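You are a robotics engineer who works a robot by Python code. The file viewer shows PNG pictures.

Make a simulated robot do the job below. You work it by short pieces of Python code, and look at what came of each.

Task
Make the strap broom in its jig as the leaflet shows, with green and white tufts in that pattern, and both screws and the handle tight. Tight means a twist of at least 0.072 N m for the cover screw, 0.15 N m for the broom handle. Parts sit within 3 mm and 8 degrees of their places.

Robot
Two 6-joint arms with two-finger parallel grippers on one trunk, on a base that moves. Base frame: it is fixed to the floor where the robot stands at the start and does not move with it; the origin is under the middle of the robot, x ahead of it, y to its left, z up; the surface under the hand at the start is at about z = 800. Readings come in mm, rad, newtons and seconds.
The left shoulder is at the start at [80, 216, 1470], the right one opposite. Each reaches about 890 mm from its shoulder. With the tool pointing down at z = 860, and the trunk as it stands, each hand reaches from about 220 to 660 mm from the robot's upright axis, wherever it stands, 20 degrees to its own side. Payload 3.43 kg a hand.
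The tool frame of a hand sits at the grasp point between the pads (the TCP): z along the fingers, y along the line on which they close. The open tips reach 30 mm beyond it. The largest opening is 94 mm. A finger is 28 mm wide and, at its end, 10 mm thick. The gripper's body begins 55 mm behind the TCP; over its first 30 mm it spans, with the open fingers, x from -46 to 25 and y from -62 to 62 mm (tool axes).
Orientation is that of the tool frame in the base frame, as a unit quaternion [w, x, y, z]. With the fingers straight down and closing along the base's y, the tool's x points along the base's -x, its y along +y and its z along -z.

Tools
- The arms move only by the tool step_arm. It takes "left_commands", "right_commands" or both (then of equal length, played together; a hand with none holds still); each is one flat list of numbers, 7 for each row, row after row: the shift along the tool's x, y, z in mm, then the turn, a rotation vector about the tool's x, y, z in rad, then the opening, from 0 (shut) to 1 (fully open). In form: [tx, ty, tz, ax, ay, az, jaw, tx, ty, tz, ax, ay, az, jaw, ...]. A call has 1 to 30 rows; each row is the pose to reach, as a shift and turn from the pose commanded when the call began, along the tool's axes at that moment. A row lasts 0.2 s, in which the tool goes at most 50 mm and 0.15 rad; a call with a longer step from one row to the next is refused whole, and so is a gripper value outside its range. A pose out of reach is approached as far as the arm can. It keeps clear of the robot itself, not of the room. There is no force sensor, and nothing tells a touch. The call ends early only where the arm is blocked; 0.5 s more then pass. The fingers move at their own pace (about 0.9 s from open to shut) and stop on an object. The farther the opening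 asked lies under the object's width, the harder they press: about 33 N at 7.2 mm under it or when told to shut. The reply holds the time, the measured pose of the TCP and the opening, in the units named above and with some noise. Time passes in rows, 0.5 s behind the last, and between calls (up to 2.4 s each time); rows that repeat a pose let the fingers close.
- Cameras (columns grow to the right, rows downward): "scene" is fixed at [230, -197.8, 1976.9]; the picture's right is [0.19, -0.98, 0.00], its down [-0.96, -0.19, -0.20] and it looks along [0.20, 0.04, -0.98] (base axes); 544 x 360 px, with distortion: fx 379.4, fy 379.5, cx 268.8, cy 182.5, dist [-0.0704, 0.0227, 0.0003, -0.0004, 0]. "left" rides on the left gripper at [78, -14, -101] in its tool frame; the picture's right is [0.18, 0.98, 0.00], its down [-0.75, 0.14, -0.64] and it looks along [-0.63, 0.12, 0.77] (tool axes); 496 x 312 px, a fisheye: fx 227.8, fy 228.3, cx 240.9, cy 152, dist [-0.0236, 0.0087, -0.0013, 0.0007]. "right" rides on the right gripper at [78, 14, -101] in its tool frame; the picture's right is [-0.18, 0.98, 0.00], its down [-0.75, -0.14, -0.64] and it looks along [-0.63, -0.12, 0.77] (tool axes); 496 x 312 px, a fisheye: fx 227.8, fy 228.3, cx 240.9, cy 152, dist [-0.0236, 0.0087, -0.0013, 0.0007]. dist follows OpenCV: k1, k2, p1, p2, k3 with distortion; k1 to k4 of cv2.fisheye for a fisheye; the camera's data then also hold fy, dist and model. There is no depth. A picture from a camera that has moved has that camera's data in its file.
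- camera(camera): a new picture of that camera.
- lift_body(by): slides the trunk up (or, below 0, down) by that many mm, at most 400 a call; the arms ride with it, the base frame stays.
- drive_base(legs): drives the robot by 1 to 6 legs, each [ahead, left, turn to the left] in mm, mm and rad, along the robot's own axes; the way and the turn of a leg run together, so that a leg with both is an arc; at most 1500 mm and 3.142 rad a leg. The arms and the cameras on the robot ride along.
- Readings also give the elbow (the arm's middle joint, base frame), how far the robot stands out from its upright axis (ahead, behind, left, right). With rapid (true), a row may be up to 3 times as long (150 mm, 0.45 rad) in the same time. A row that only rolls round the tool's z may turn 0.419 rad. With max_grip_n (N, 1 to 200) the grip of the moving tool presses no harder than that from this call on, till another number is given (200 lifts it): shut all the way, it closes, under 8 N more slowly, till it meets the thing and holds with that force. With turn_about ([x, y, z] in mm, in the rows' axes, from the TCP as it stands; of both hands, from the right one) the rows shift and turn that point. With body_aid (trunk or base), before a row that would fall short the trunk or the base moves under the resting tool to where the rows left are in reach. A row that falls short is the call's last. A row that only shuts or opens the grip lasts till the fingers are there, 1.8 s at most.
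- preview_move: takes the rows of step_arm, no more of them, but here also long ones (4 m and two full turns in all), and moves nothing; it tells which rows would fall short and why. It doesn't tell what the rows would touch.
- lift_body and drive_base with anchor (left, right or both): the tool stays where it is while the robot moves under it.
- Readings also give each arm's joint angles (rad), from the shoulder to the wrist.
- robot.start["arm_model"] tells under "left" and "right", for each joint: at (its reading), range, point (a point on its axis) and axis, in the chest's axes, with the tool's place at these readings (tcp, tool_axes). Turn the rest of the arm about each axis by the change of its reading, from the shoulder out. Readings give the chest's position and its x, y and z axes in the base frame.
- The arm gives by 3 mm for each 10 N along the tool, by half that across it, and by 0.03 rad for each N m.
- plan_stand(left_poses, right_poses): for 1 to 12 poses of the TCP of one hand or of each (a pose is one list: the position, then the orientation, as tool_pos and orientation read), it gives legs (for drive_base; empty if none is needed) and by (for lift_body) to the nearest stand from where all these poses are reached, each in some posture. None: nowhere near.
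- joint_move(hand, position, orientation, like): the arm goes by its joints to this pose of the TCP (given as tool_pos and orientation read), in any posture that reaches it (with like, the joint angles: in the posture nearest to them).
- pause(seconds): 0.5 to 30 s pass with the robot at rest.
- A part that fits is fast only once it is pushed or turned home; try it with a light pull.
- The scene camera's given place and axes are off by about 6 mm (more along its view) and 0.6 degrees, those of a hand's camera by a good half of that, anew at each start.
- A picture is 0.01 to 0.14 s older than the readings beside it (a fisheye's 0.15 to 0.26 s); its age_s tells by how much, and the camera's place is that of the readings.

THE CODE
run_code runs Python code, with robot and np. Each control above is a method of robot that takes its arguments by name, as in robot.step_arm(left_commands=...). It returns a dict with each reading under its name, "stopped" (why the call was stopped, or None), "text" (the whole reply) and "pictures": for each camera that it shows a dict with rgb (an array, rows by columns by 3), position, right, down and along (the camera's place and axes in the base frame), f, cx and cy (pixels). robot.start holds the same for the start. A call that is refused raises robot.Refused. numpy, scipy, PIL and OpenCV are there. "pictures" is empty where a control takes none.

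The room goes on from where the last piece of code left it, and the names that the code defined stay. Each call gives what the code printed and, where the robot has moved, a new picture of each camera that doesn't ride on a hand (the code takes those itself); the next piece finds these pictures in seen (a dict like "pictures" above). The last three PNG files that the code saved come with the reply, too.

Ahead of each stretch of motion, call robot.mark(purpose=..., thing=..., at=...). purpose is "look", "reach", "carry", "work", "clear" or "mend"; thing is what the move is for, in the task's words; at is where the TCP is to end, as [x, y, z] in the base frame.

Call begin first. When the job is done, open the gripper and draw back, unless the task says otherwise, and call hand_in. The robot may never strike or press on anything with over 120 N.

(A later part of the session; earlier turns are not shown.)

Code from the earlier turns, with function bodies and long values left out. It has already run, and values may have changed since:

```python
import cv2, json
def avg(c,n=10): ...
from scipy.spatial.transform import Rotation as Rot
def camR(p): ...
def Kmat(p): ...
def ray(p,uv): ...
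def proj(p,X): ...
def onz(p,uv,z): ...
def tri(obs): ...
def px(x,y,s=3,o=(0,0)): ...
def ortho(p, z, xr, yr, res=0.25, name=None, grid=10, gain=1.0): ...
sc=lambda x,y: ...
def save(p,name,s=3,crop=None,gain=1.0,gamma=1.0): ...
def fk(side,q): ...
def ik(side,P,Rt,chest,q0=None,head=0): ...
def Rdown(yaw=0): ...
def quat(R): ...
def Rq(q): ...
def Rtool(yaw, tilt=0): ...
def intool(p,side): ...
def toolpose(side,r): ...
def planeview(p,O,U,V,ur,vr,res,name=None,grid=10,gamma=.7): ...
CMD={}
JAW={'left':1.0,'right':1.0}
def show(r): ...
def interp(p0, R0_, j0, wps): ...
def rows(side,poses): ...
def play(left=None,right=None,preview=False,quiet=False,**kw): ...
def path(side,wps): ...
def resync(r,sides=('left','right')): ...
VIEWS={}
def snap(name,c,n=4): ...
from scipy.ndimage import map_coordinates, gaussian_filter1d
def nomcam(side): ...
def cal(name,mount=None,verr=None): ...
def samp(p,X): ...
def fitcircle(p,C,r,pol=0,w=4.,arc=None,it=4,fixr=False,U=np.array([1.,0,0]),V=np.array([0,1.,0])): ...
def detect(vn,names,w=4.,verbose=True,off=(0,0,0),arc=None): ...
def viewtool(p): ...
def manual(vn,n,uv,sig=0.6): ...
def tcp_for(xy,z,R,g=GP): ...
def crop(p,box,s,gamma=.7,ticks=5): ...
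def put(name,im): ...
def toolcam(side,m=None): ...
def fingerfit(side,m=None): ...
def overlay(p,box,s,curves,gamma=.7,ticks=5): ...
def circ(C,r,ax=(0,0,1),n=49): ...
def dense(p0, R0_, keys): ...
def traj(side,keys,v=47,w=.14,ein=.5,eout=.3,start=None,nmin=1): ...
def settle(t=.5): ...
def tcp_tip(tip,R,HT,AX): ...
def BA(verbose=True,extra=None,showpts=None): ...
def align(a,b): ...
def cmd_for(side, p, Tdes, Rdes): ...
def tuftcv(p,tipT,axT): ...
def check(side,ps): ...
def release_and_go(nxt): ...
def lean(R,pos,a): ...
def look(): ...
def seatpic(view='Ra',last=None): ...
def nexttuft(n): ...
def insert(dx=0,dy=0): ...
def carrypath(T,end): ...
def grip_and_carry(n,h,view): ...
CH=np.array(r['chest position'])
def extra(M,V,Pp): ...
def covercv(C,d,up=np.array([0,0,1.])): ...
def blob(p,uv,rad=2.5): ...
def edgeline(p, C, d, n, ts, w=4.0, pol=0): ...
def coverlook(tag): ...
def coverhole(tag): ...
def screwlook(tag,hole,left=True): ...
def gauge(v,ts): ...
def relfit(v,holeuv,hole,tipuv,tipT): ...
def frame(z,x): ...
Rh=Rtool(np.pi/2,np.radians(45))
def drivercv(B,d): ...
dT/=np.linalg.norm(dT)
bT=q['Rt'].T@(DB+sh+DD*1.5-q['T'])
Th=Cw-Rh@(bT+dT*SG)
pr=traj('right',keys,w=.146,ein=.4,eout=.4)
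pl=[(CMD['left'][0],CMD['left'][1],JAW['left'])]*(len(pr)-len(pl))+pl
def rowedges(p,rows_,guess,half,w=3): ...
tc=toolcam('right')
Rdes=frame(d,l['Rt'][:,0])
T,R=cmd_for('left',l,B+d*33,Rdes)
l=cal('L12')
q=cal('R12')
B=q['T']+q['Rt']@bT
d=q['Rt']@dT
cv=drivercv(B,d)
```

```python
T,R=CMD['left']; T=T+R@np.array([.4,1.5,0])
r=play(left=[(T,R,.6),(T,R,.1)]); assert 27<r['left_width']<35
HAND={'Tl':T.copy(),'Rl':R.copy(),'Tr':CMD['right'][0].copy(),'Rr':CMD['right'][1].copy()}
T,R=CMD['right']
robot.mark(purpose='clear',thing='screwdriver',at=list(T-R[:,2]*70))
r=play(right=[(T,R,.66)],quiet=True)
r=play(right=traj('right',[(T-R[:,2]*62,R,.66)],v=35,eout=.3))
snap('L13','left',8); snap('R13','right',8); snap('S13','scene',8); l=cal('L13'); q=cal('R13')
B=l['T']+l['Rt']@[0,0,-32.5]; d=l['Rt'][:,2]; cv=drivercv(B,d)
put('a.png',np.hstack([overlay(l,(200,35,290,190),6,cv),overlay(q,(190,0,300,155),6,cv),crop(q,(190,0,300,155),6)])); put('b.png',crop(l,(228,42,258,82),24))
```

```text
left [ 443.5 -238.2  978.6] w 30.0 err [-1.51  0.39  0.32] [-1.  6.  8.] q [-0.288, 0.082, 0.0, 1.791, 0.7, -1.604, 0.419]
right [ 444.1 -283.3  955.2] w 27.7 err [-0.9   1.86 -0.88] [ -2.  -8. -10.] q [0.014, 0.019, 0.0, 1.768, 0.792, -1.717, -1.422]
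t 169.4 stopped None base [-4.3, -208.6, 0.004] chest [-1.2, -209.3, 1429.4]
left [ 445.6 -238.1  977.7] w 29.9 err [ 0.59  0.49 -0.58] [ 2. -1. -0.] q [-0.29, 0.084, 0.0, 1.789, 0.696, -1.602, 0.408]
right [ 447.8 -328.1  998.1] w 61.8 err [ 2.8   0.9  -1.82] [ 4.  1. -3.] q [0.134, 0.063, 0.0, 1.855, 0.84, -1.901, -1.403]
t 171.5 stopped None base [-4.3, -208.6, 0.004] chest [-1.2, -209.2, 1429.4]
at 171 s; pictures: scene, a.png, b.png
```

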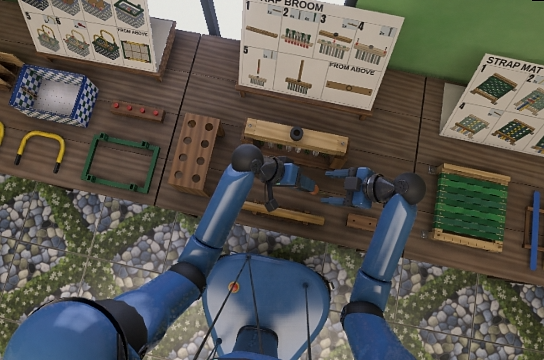

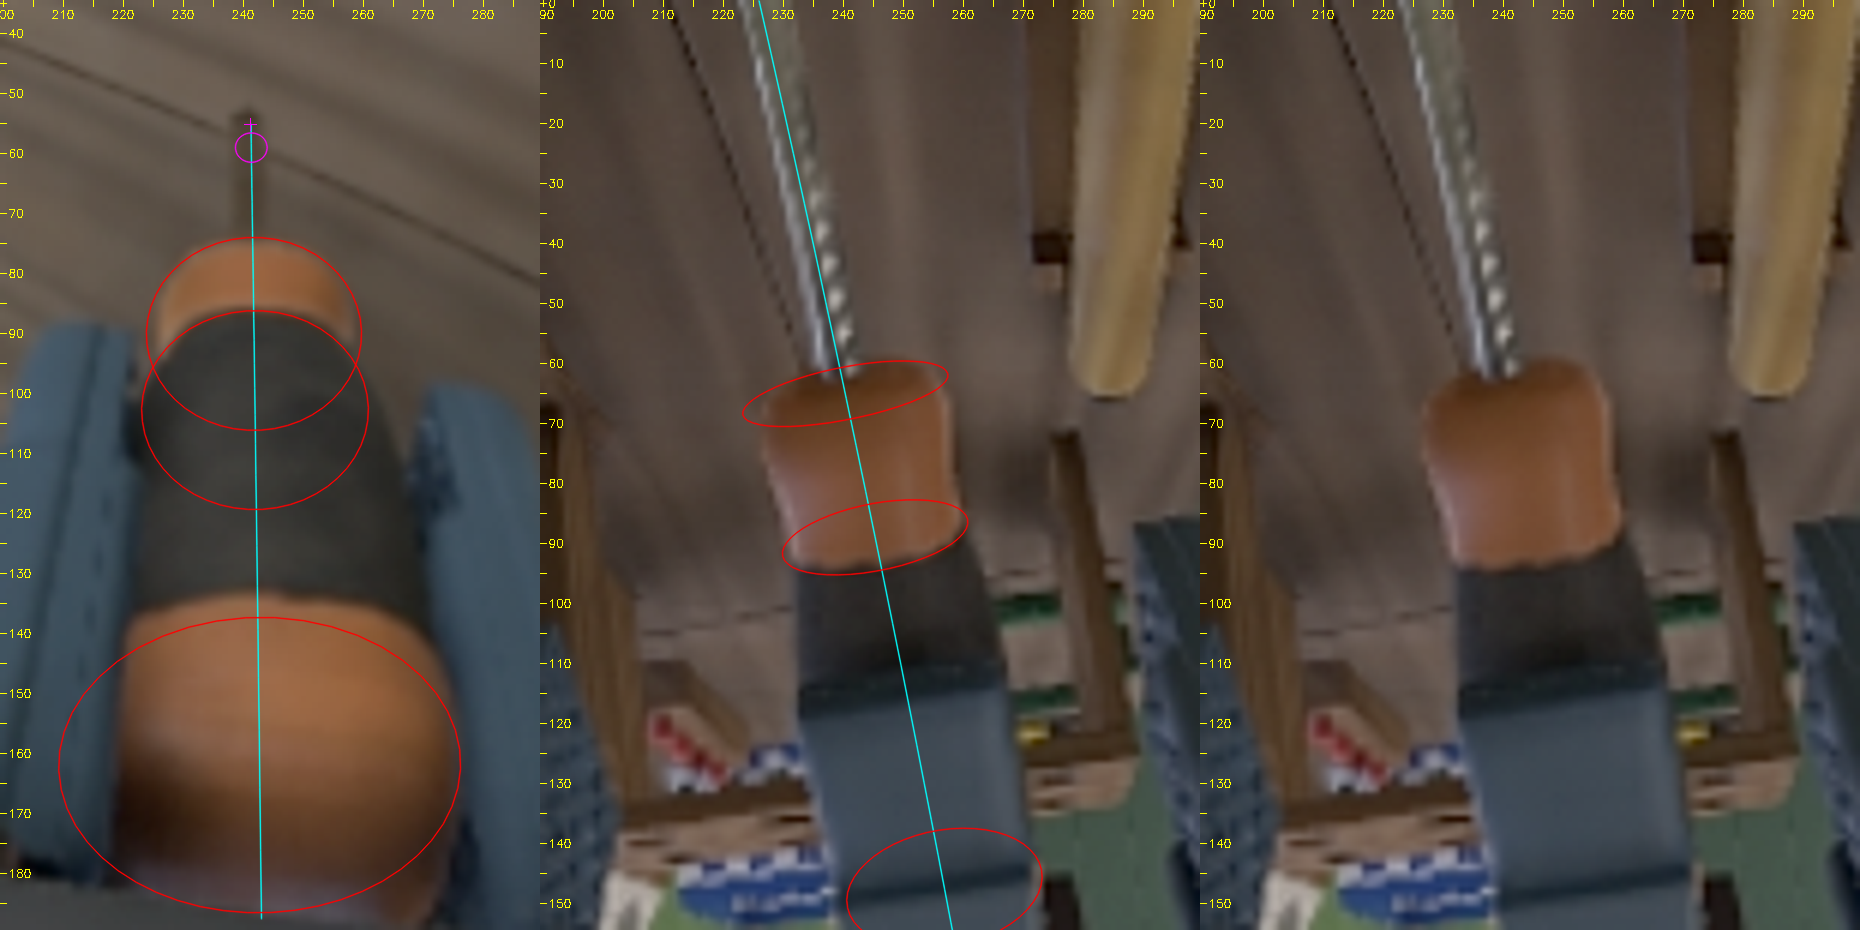

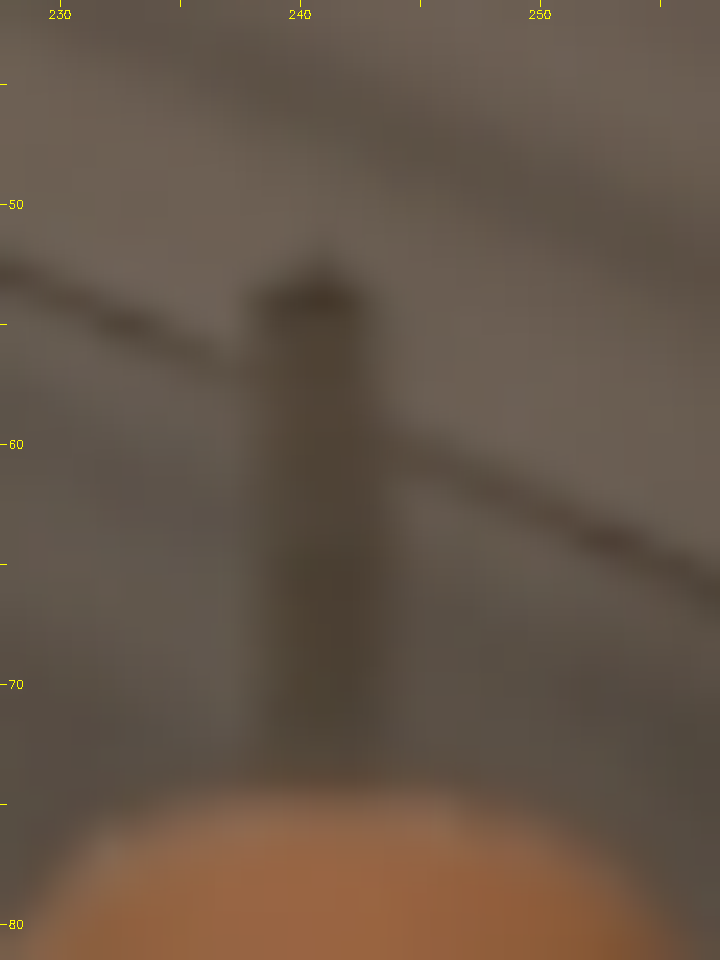

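```python
from scipy.spatial import cKDTree
def boxpts(lo,hi,st=8):
    ax=[np.linspace(a,b,max(2,int(np.ceil((b-a)/st))+1)) for a,b in zip(lo,hi)]
    return np.array(np.meshgrid(*ax)).reshape(3,-1).T
def gpts(side,w):
    s=-1 if side=='left' else 1; h=w/2
    P_=[boxpts((-12,h,0),(16,h+10,30)),boxpts((-12,-h-10,0),(16,-h,30)),boxpts((-14,h,-55),(20,h+17,0)),boxpts((-14,-h-17,-55),(20,-h,0)),
        boxpts((-46,-max(54,h+17),-120),(28,max(54,h+17),-55),12),boxpts((60,14*s-18,-125),(100,14*s+18,-88),12),boxpts((-42,-42,-245),(42,42,-120),16)]
    return np.vstack(P_)
def rodpts(B,d,segs):
    return np.vstack([circ(B+d*s,r,d,9) for a,b,r in segs for s in np.arange(a,b+.1,6)])
DRV=[(0,102,17),(102,205,3)]
ENV=np.vstack([boxpts((559,-347,915),(607,-55,957),6),boxpts((565,-219,957),(601,-183,978),5),boxpts((547,-360,796),(615,-325,925)),boxpts((547,-78,796),(615,-42,925)),
     boxpts((579,-73,957),(587,-65,965),4),boxpts((579,-337,957),(587,-329,965),4),boxpts((385,27,796),(597,131,928),10),boxpts((376,-497,796),(417,-405,815))])
HANDLE=boxpts((362,-336,805),(388,-50,840),7)
def clear(pl,pr,heldL=None,heldR=None,env=None,wl=None,wr=None):
    E=cKDTree(ENV if env is None else env); out=[]
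    n=max(len(pl),len(pr)); pl=pl+[pl[-1]]*(n-len(pl)); pr=pr+[pr[-1]]*(n-len(pr))
    for (p,R,j),(p2,R2,j2) in zip(pl,pr):
        A=gpts('left',wl or j*94); Bp=gpts('right',wr or j2*94)
        if heldL is not None: A=np.vstack([A,heldL])
        if heldR is not None: Bp=np.vstack([Bp,heldR])
        A=A@R.T+p; Bp=Bp@R2.T+p2
        out.append([cKDTree(A).query(Bp)[0].min(),E.query(A)[0].min(),E.query(Bp)[0].min(),min(A[:,2].min(),Bp[:,2].min())-796])
    print('hands / left-env / right-env / table\n',np.array(out).T.round().astype(int))
TIP=np.array([0.8,-.3,172.5]); heldD=rodpts(np.array([0,0,-32.5]),np.array([0,0,1.]),DRV)
CH0=CH.copy(); CH=CH0+[0,0,75]
stL=(CMD['left'][0]+[0,0,75],CMD['left'][1]); stR=(CMD['right'][0]+[0,0,75],CMD['right'][1])
Y0=np.radians(100); SR_=np.array([583.0,-333.0,964.0])
def tippose(tip,R): return np.array(tip)-R@TIP
def leanR(R,az,a): return Rot.from_rotvec(np.cross([0,0,-1.],[np.cos(az),np.sin(az),0])*a).as_matrix()@R
R1=leanR(Rdown(Y0*.35),np.radians(-60),np.radians(32)); R2=leanR(Rdown(Y0*.8),np.radians(-40),np.radians(11)); R3=Rdown(Y0)
pl=traj('left',[(tippose([515,-335,985],R1),R1,.1,20),(tippose([578,-333,985],R2),R2,.1,10),(tippose(SR_+[0,0,8],R3),R3,.1)],start=stL,eout=.25)
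Rv=Rtool(np.radians(84),np.radians(42)); Tv=np.array([552,-412,1020.])
pr=traj('right',[([480,-405,1060],Rh,.66,30),(Tv,Rv,.66)],start=stR,v=30)
pl=[(stL[0],stL[1],.1)]+pl
check('left',pl); check('right',pr); clear(pl,pr,heldD,wl=30)
tc=toolcam('right'); X=Rv.T@(SR_-Tv); print(proj(tc,X),np.linalg.norm(X-tc['position']))
```

```text
rows 16 margins [1.27 1.24 0.58 2.16 0.11 0.67] err 0.0 q end [-0.59  0.84  0.    1.03  0.   -1.87  2.33]
rows 7 margins [1.57 1.23 0.74 2.03 0.05 1.38] err 0.0 q end [ 0.27  0.34  0.    1.33  0.74 -1.75 -1.62]
hands / left-env / right-env / table
 [[ 38  56  66  67  55  49  49  52  56  60  58  55  55  54  52  51]
 [ 98  89  75  66  56  47  38  31  26  24  21  20  16  11   9   8]
 [107  96  90  80  71  65  63  63  63  63  63  63  63  63  63  63]
 [128 135 148 162 175 184 187 187 186 187 188 188 185 180 178 177]]
[[224.19 104.5 ]] 223.39583667072705
at 171 s; pictures: none, as the robot has not moved
```

```python
robot.mark(purpose='carry',thing='screwdriver',at=list(pl[-1][0]))
r=robot.lift_body(by=75)
for s in CMD: CMD[s][0]=CMD[s][0]+[0,0,75]
show(r); CH=np.array(r['chest position'])
r=play(left=pl,right=pr,quiet=True); settle()
def tiplook(tag,S,n=6,pic=True):
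    snap('L'+tag,'left',n); snap('R'+tag,'right',n); l=cal('L'+tag); q=cal('R'+tag)
    tw=l['T']+l['Rt']@TIP; d=l['Rt'][:,2]; print('tip model',tw)
    cv=[(tw[None],(255,0,255)),(circ(S,4.2),(0,255,255)),(circ([S[0],S[1],957.2],4.2),(255,255,0))]
    u=proj(q,S)[0].round().astype(int); b=(u[0]-20,u[1]-18,u[0]+20,u[1]+32)
    if pic: put('a.png',np.hstack([overlay(q,b,16,cv),crop(q,b,16),crop(l,(226,33,256,83),16)]))
    return l,q
l,q=tiplook('14',SR_); save(q,'b.png',2.5,gamma=.7); save(l,'c.png',2.5,gamma=.7)
```

```text
left [ 444.7 -237.4 1053.1] w 29.9 err [-0.31  1.19 -0.18] [ 2.  1. -1.] q [-0.288, 0.082, 0.0, 1.791, 0.698, -1.606, 0.408]
right [ 446.7 -327.1 1072.9] w 61.8 err [ 1.7   1.9  -2.02] [ 4.  1. -3.] q [0.134, 0.061, 0.0, 1.854, 0.84, -1.899, -1.405]
t 172.9 stopped None base [-4.3, -208.6, 0.004] chest [-2.6, -209.7, 1503.8]
left [ 582.9 -332.8 1143.7] w 30.1 err [ 0.33 -0.54 -0.8 ] [-4.  1.  2.] q [-0.593, 0.836, 0.0, 1.042, 0.002, -1.876, 2.337]
right [ 553.3 -410.3 1018.8] w 61.8 err [ 1.3  1.7 -1.2] [0. 0. 2.] q [0.262, 0.342, 0.0, 1.33, 0.737, -1.751, -1.616]
t 177.1 stopped None base [-4.3, -208.6, 0.004] chest [-2.1, -210.1, 1503.8]
tip model [ 582.95 -333.85  970.96]
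at 177 s; pictures: scene, a.png, b.png, c.png
```

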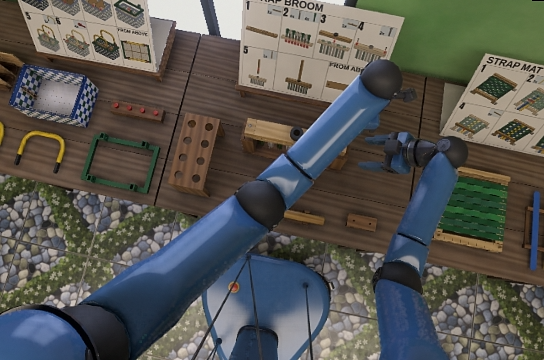

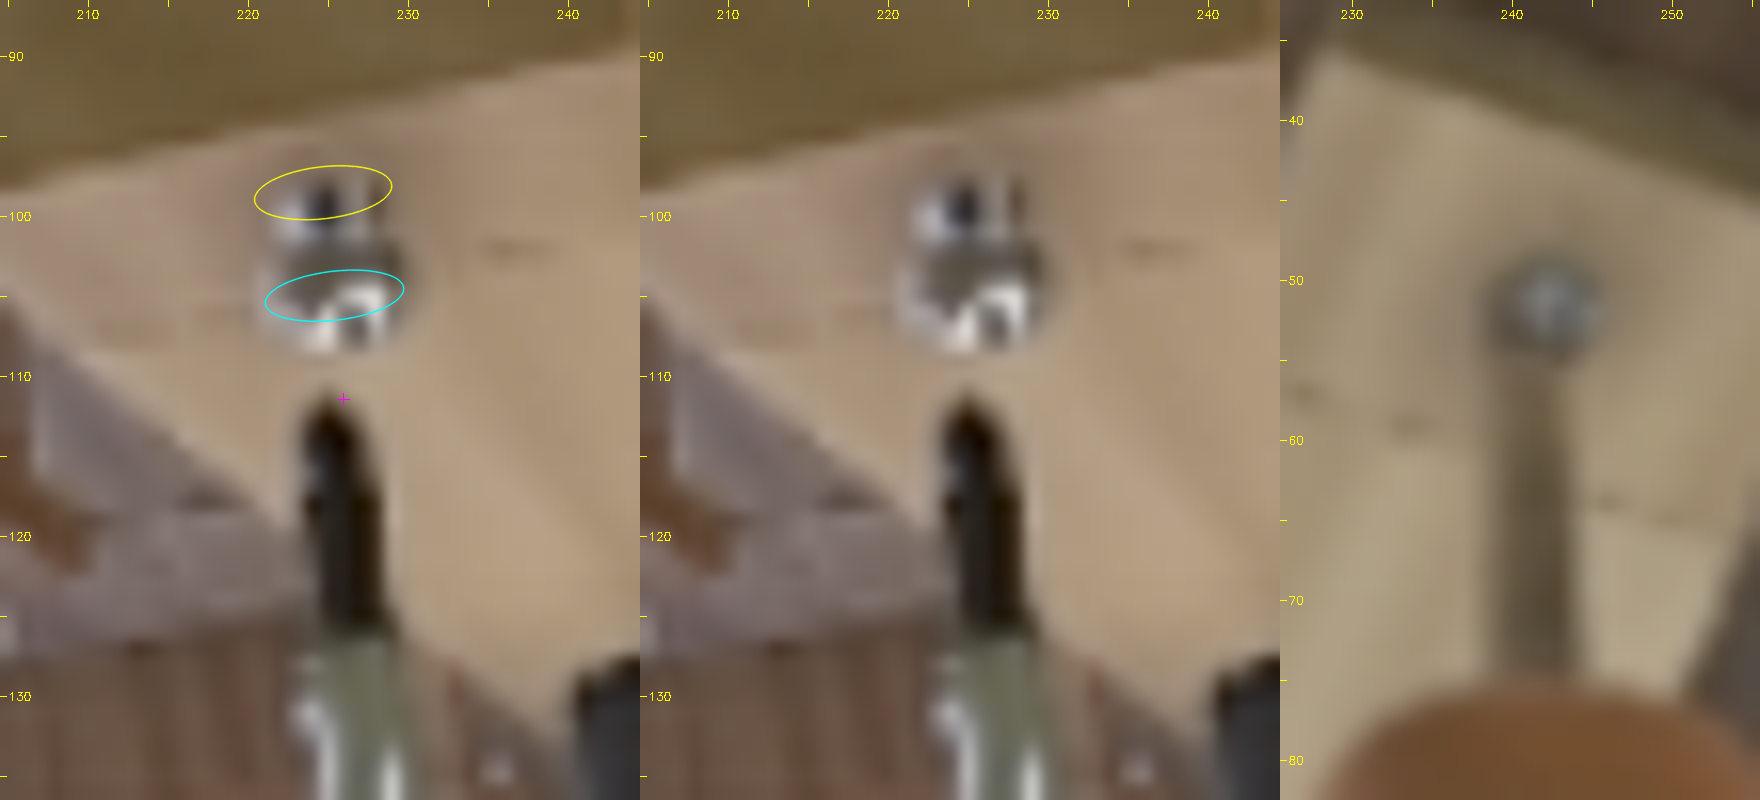

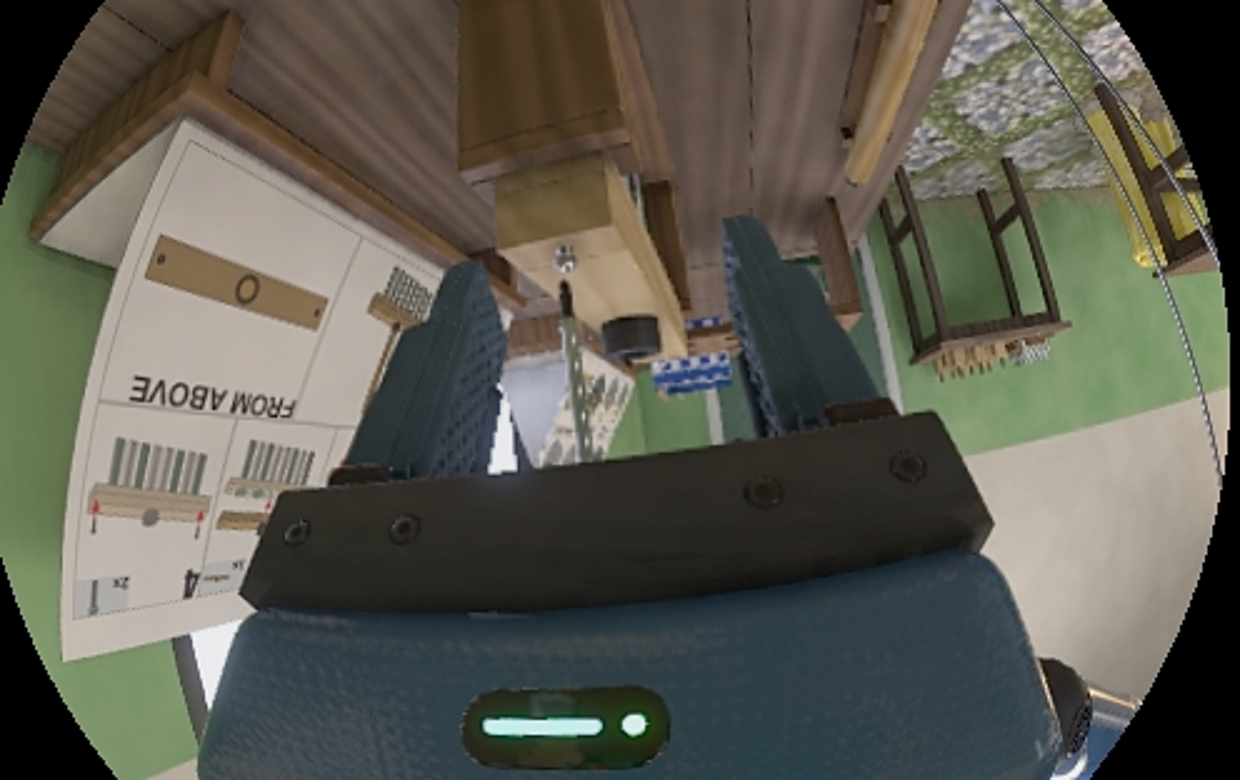

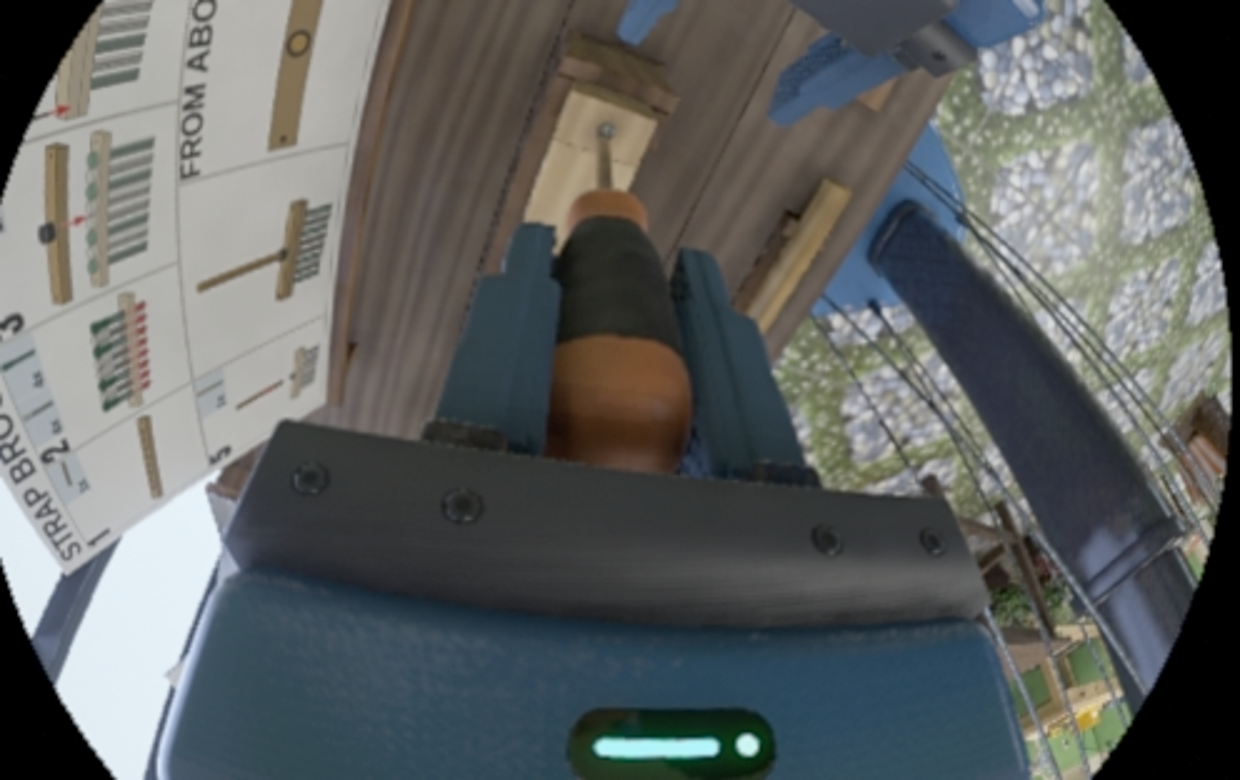

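```python
h=tri([(q,(225.4,106.4)),(l,(242.2,51.6))]); t=tri([(q,(224.9,111.2)),(l,(241.0,54.3))]); print(h,t,h[0]-t[0])
print('tip in tool',l['Rt'].T@(t[0]-l['T']))
# shaft line as the right camera sees it
for v,u in ((120,226.3),(135,226.9)):
    d_=ray(q,(u,v))[0]; tt=(t[0][1]-q['position'][1])/d_[1]; print(l['Rt'].T@(q['position']+tt*d_-l['T']))
put('a.png',crop(q,(205,90,250,190),10))
```

```text
(array([ 582.46, -336.67,  966.74]), array([0.32, 0.24])) (array([ 583.55, -334.07,  970.63]), array([0.34, 0.26])) [-1.1  -2.6  -3.89]
tip in tool [  1.12  -0.86 172.83]
[  1.14  -0.76 163.99]
[  1.37  -1.79 149.56]
at 177 s; pictures: a.png
```

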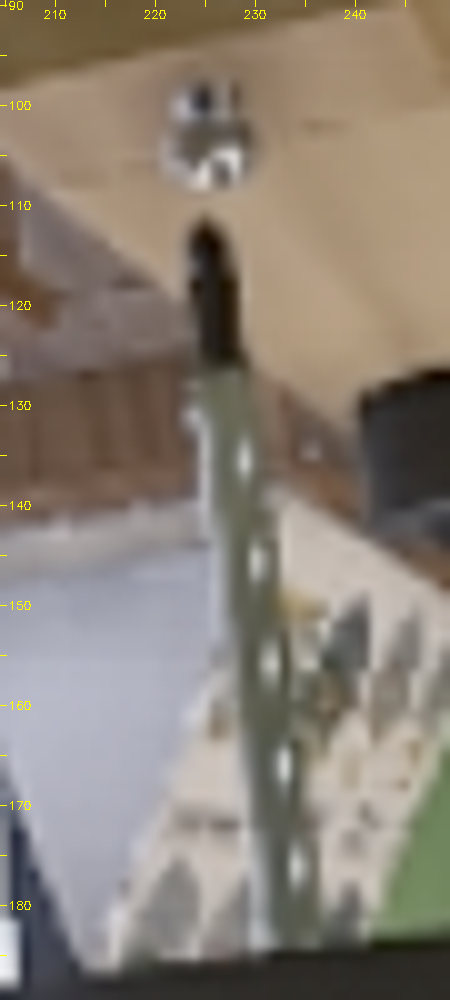

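```python
T,R=CMD['left']; T=T+[-1.0,-1.9,-3.0]
robot.mark(purpose='reach',thing='cover screw',at=list(T-[0,0,5]))
r=play(left=[(T,R,.1)],quiet=True); settle(); l,q=tiplook('15',SR_)
```

```text
left [ 581.8 -332.7 1140.7] w 30.1 err [ 0.23  1.46 -0.8 ] [-4.  1.  2.] q [-0.595, 0.834, 0.0, 1.035, 0.002, -1.868, 2.339]
right [ 553.2 -410.  1018.9] w 61.8 err [ 1.2  2.  -1.1] [0. 0. 2.] q [0.262, 0.342, 0.0, 1.33, 0.737, -1.751, -1.616]
t 178.0 stopped None base [-4.3, -208.6, 0.004] chest [-2.2, -209.7, 1503.8]
tip model [ 582.07 -333.95  968.24]
at 178 s; pictures: scene, a.png
```

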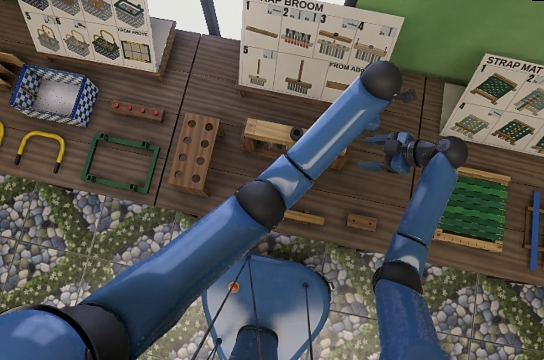

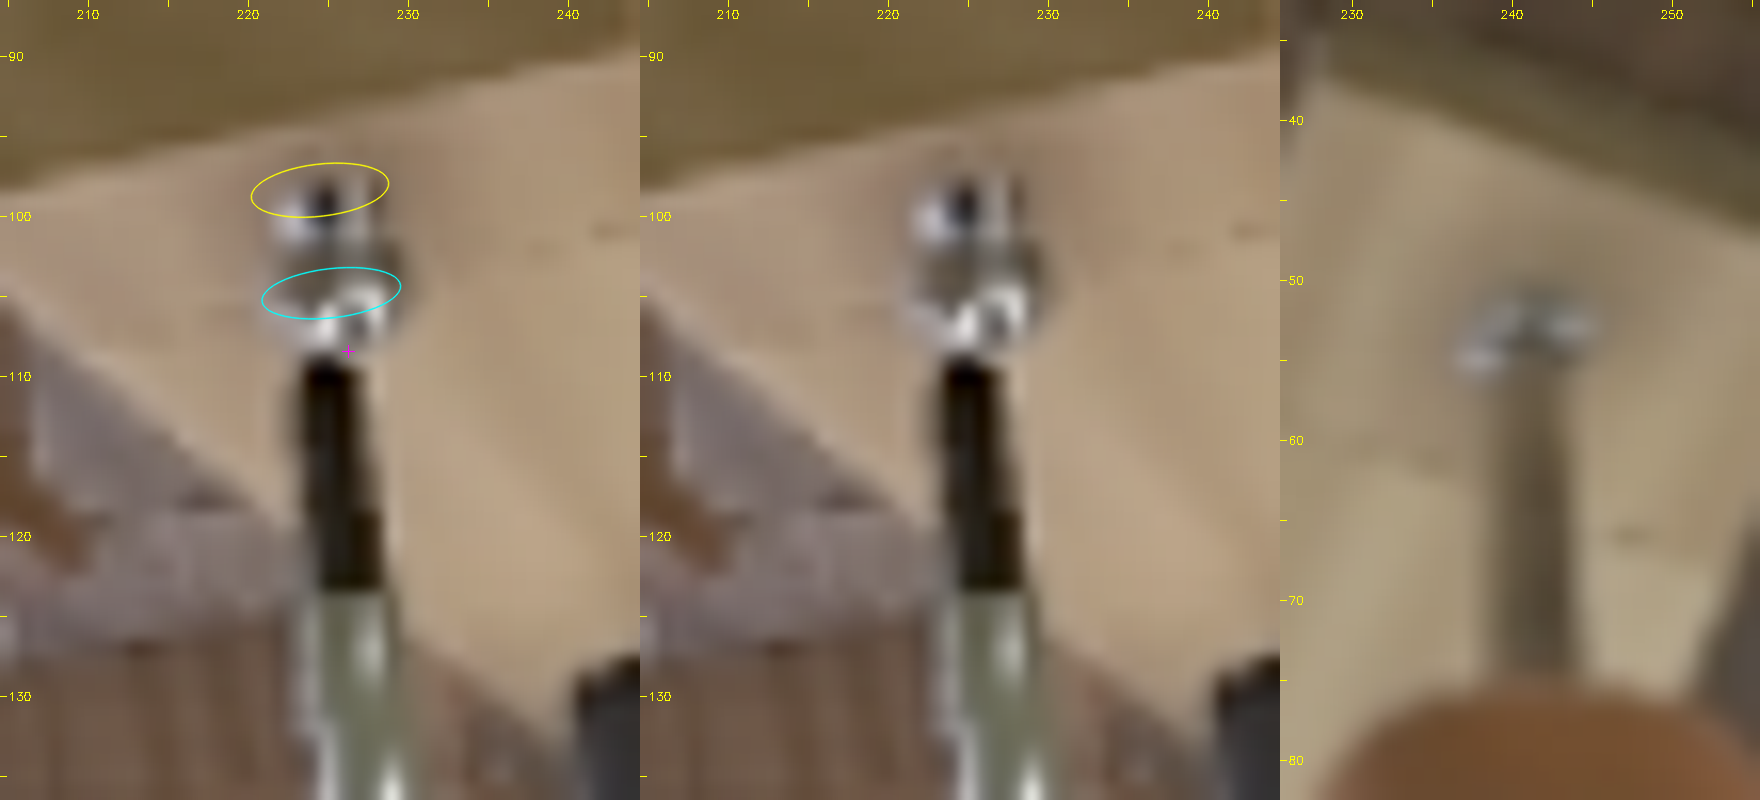

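```python
T,R=CMD['left']; T=T+[-.3,0,-5.5]
r=play(left=[(T+[0,0,2.5],R,.1),(T,R,.1)],quiet=True); settle(); l,q=tiplook('16',SR_)
```

```text
left [ 581.2 -332.7 1139. ] w 30.1 err [-0.07  1.46  3.  ] [-5. -6.  2.] q [-0.595, 0.829, 0.0, 1.04, 0.002, -1.861, 2.339]
right [ 553.3 -409.5 1019.1] w 61.8 err [ 1.3  2.5 -0.9] [0. 0. 2.] q [0.262, 0.342, 0.0, 1.33, 0.737, -1.751, -1.616]
t 179.2 stopped None base [-4.3, -208.6, 0.004] chest [-2.3, -208.7, 1504.7]
tip model [ 582.59 -334.26  966.38]
at 179 s; pictures: scene, a.png
```

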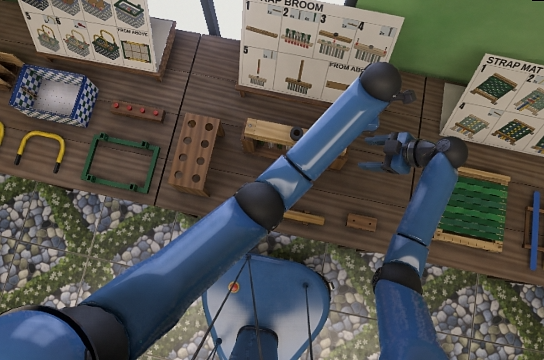

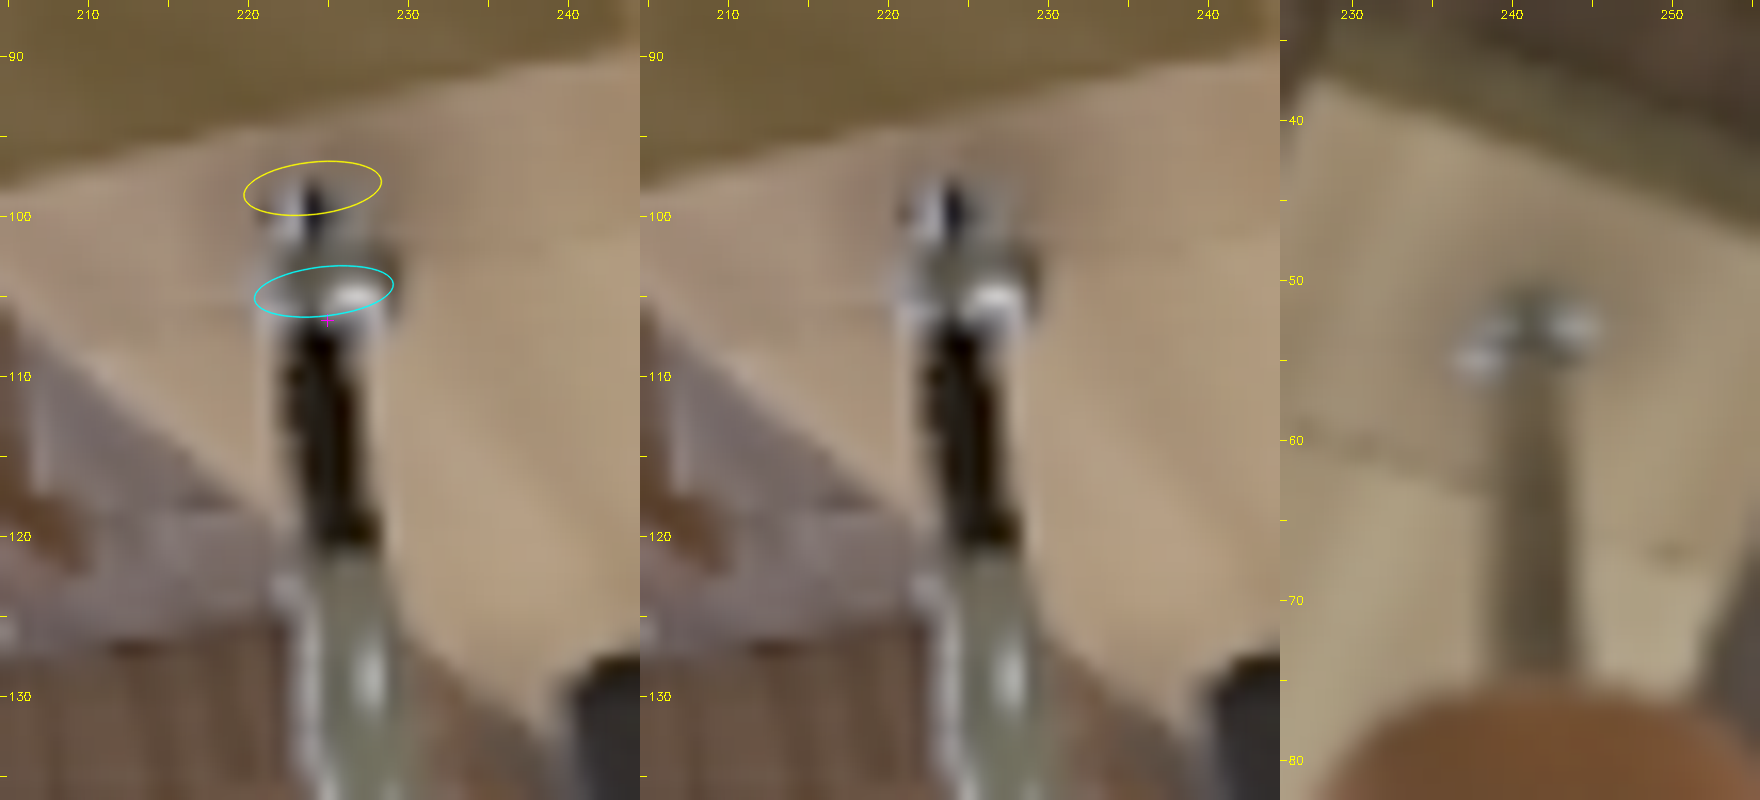

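```python
def roll(side,ang,step=.4,dz=0,jaw=None):
    T,R=CMD[side]; n=int(np.ceil(abs(ang)/step)); j=JAW[side] if jaw is None else jaw
    return [(T+[0,0,dz*k/n],R@Rot.from_euler('z',ang*k/n).as_matrix(),j) for k in range(1,n+1)]
robot.mark(purpose='work',thing='cover screw',at=list(CMD['left'][0]))
r=play(left=roll('left',np.pi/2,.27),quiet=True); settle(); l,q=tiplook('17',SR_)
```

```text
left [ 581.9 -333.5 1138.7] w 30.1 err [0.63 0.66 2.7 ] [ 2. -2.  8.] q [-0.599, 0.834, 0.0, 1.028, -0.003, -1.862, 0.775]
right [ 553.4 -409.2 1019.3] w 61.8 err [ 1.4  2.8 -0.7] [0. 0. 2.] q [0.262, 0.342, 0.0, 1.33, 0.737, -1.751, -1.616]
t 181.4 stopped None base [-4.3, -208.6, 0.004] chest [-2.1, -209.4, 1504.1]
tip model [ 581.34 -333.41  966.  ]
at 181 s; pictures: scene, a.png
```

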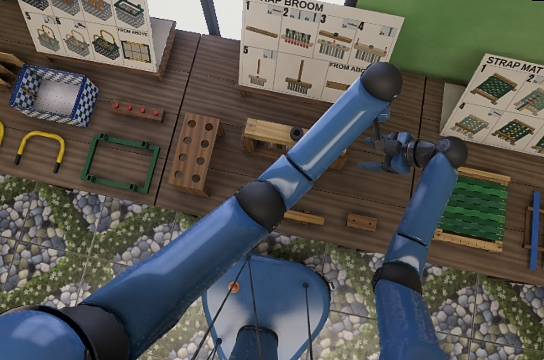

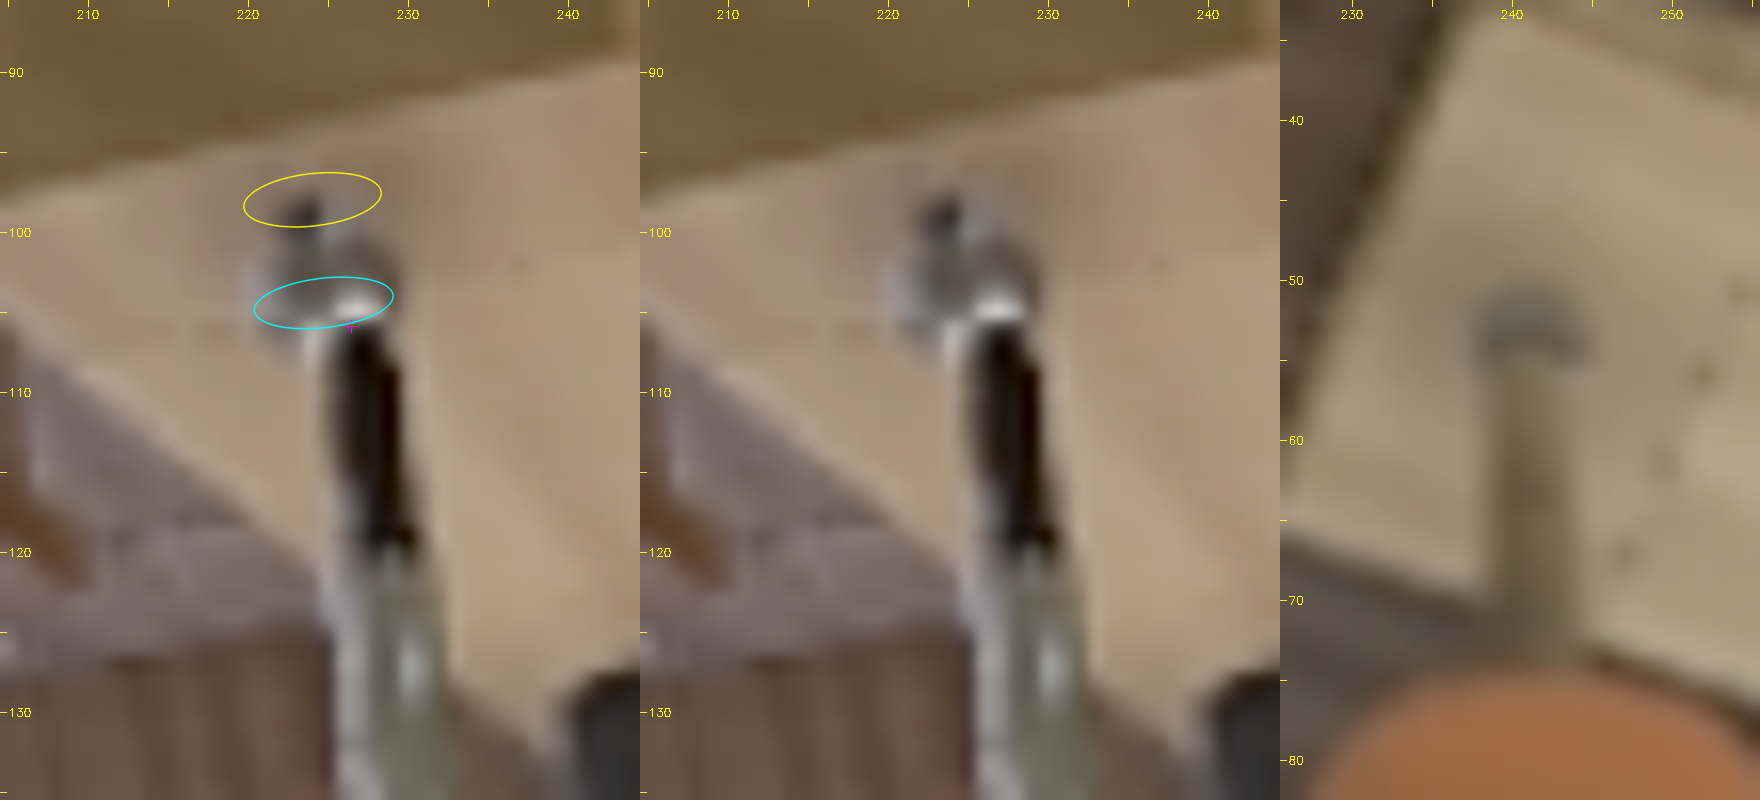

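```python
import inspect
S=np.array([583,-333.5,965.])
l,q=tiplook('18',S,n=10)
print(l['T'],l['Rt'], q['T'])
put('b.png',np.hstack([VIEWS['R18']['rgb'],VIEWS['L18']['rgb']]).astype(np.uint8))
print([k for k in VIEWS if k[0] in 'LR'][-20:])
```

```text
tip model [ 581.34 -333.41  966.  ]
[ 581.67 -333.34 1138.5 ] [[-0.98 -0.18  0.  ]
 [-0.18  0.98  0.  ]
 [-0.    0.   -1.  ]] [ 553.34 -409.69 1018.94]
['Rx', 'Ry', 'Rz', 'R10', 'R11', 'L11', 'L12', 'R12', 'L13', 'R13', 'L14', 'R14', 'L15', 'R15', 'L16', 'R16', 'L17', 'R17', 'L18', 'R18']
at 181 s; pictures: a.png, b.png
```

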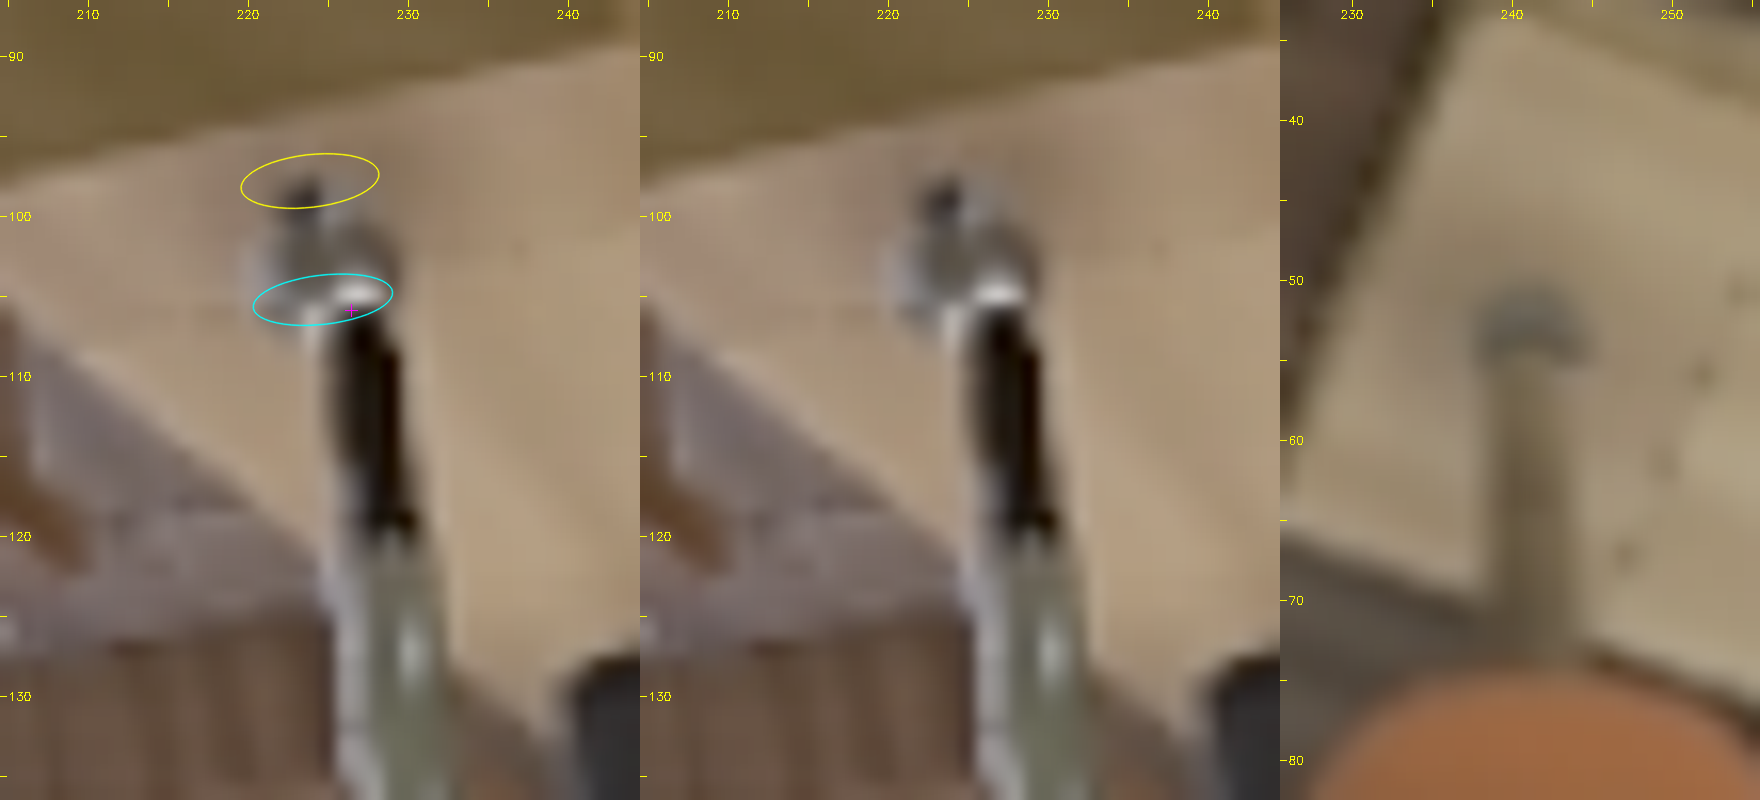

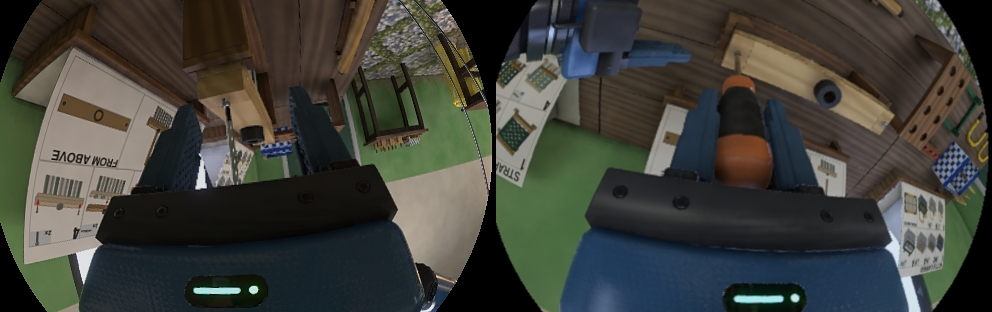

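```python
ims=[]
for t in ['13','14','15','16','18']:
    p=VIEWS['R'+t]
    im=crop(p,(212,90,238,130),14,ticks=0)[::-1,::-1].copy()
    for v in range(90,130,5):
        c=int((130-v-.5)*14); cv2.line(im,(0,c),(8,c),(255,255,0),1); cv2.putText(im,str(v),(10,c+4),0,.38,(255,255,0),1)
    cv2.putText(im,t,(150,20),0,.7,(255,0,0),2)
    ims.append(im)
    print(t,VIEWS['L'+t]['cmd'][0],cal('L'+t)['T'],np.degrees(np.arctan2(-cal('L'+t)['Rt'][1,0],-cal('L'+t)['Rt'][0,0])), p['cmd'][0])
top=np.hstack(ims)
ims=[crop(VIEWS['L'+t],(228,40,254,70),14) for t in ['13','14','15','16','18']]
put('a.png',np.vstack([top,np.hstack(ims)]))
```

```text
13 [ 445.01 -238.59  978.28] [ 445.56 -238.11  977.64] 0.30257192043591824 [ 445.   -329.    999.92]
14 [ 582.57 -332.26 1144.5 ] [ 582.55 -332.5  1143.46] 100.12640239980261 [ 552. -412. 1020.]
15 [ 581.57 -334.16 1141.5 ] [ 581.73 -332.57 1140.74] 100.12205392315938 [ 552. -412. 1020.]
16 [ 581.27 -334.16 1136.  ] [ 581.19 -332.68 1138.86] 100.0942249339471 [ 552. -412. 1020.]
18 [ 581.27 -334.16 1136.  ] [ 581.67 -333.34 1138.5 ] 10.446828832979218 [ 552. -412. 1020.]
at 181 s; pictures: a.png
```

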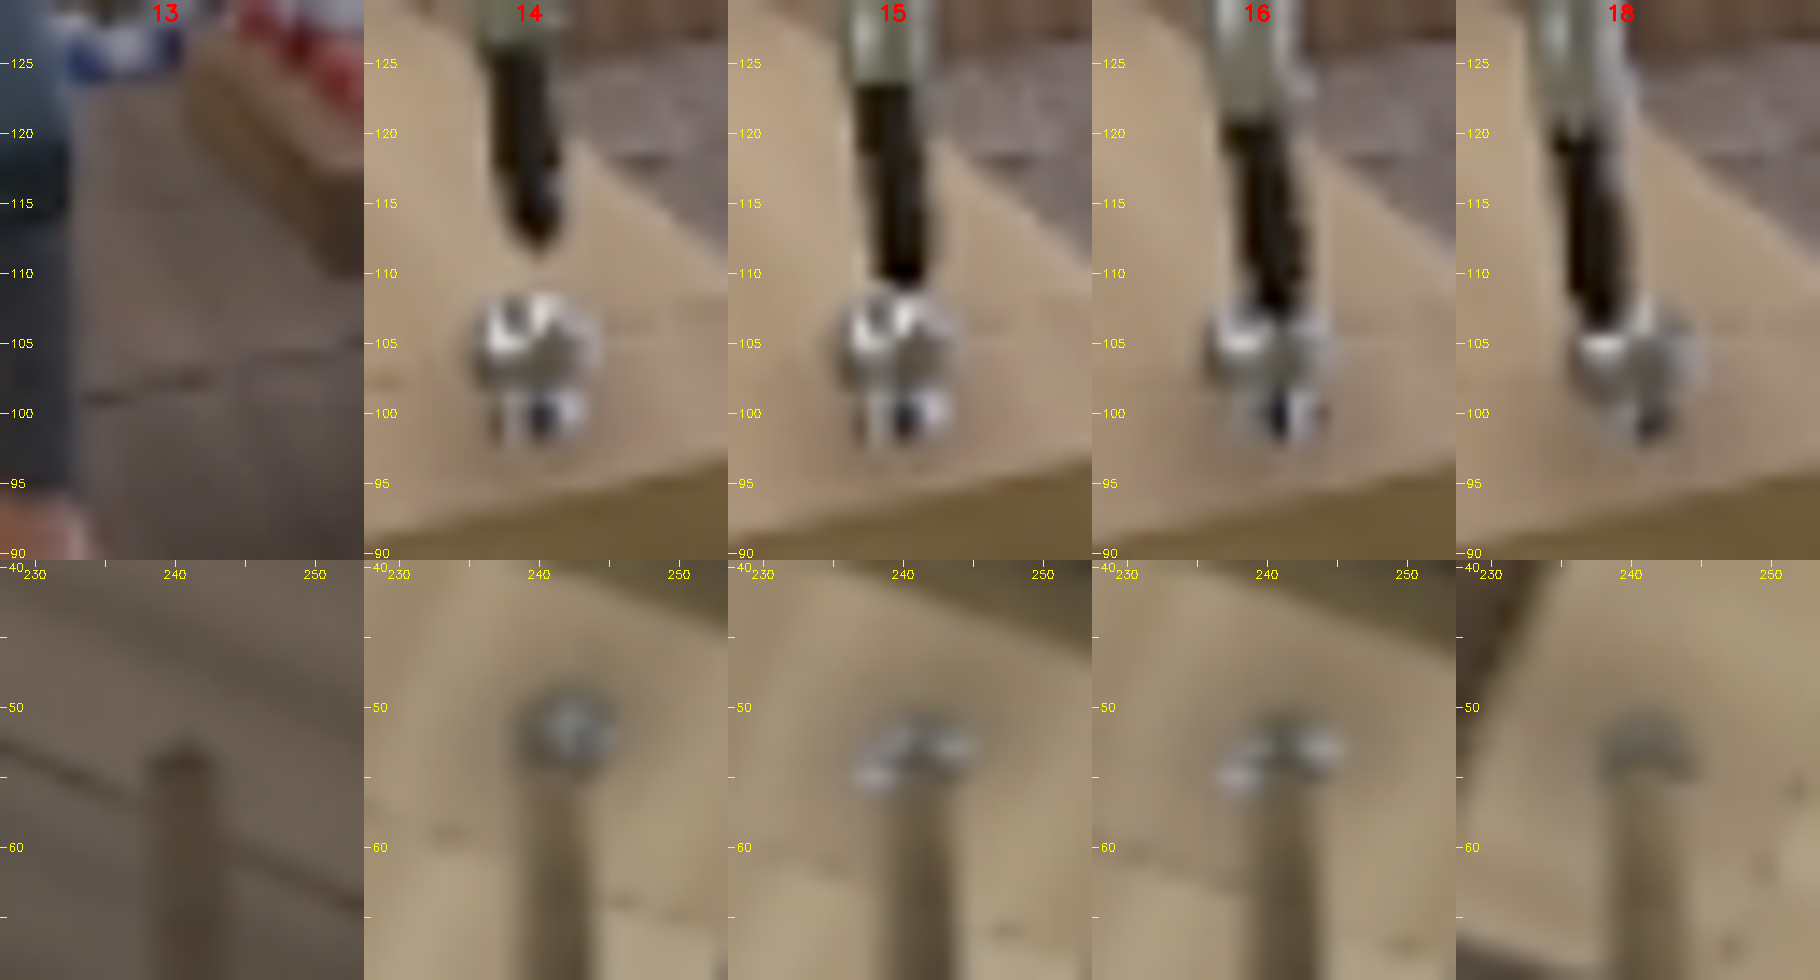

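```python
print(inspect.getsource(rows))
cmds=[]
for k in range(1,6): cmds+= [0,0,0,0,0,.4*k,.1]
for kw in [dict(turn_about=[2,-.7,0]),dict()]:
    try:
        r=robot.preview_move(left_commands=cmds,**kw); print(r['text'][:600])
    except Exception as e: print('ERR',e)
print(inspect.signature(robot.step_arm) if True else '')
print(robot.step_arm.__doc__)
```

```text
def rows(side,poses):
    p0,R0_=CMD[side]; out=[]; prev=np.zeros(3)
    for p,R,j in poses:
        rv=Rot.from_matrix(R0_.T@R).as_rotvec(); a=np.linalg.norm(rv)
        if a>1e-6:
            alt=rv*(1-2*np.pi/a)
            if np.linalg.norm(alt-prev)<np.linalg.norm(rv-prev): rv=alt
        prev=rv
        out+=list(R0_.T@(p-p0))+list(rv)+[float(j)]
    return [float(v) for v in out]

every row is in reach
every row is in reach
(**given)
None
at 181 s; pictures: scene
```

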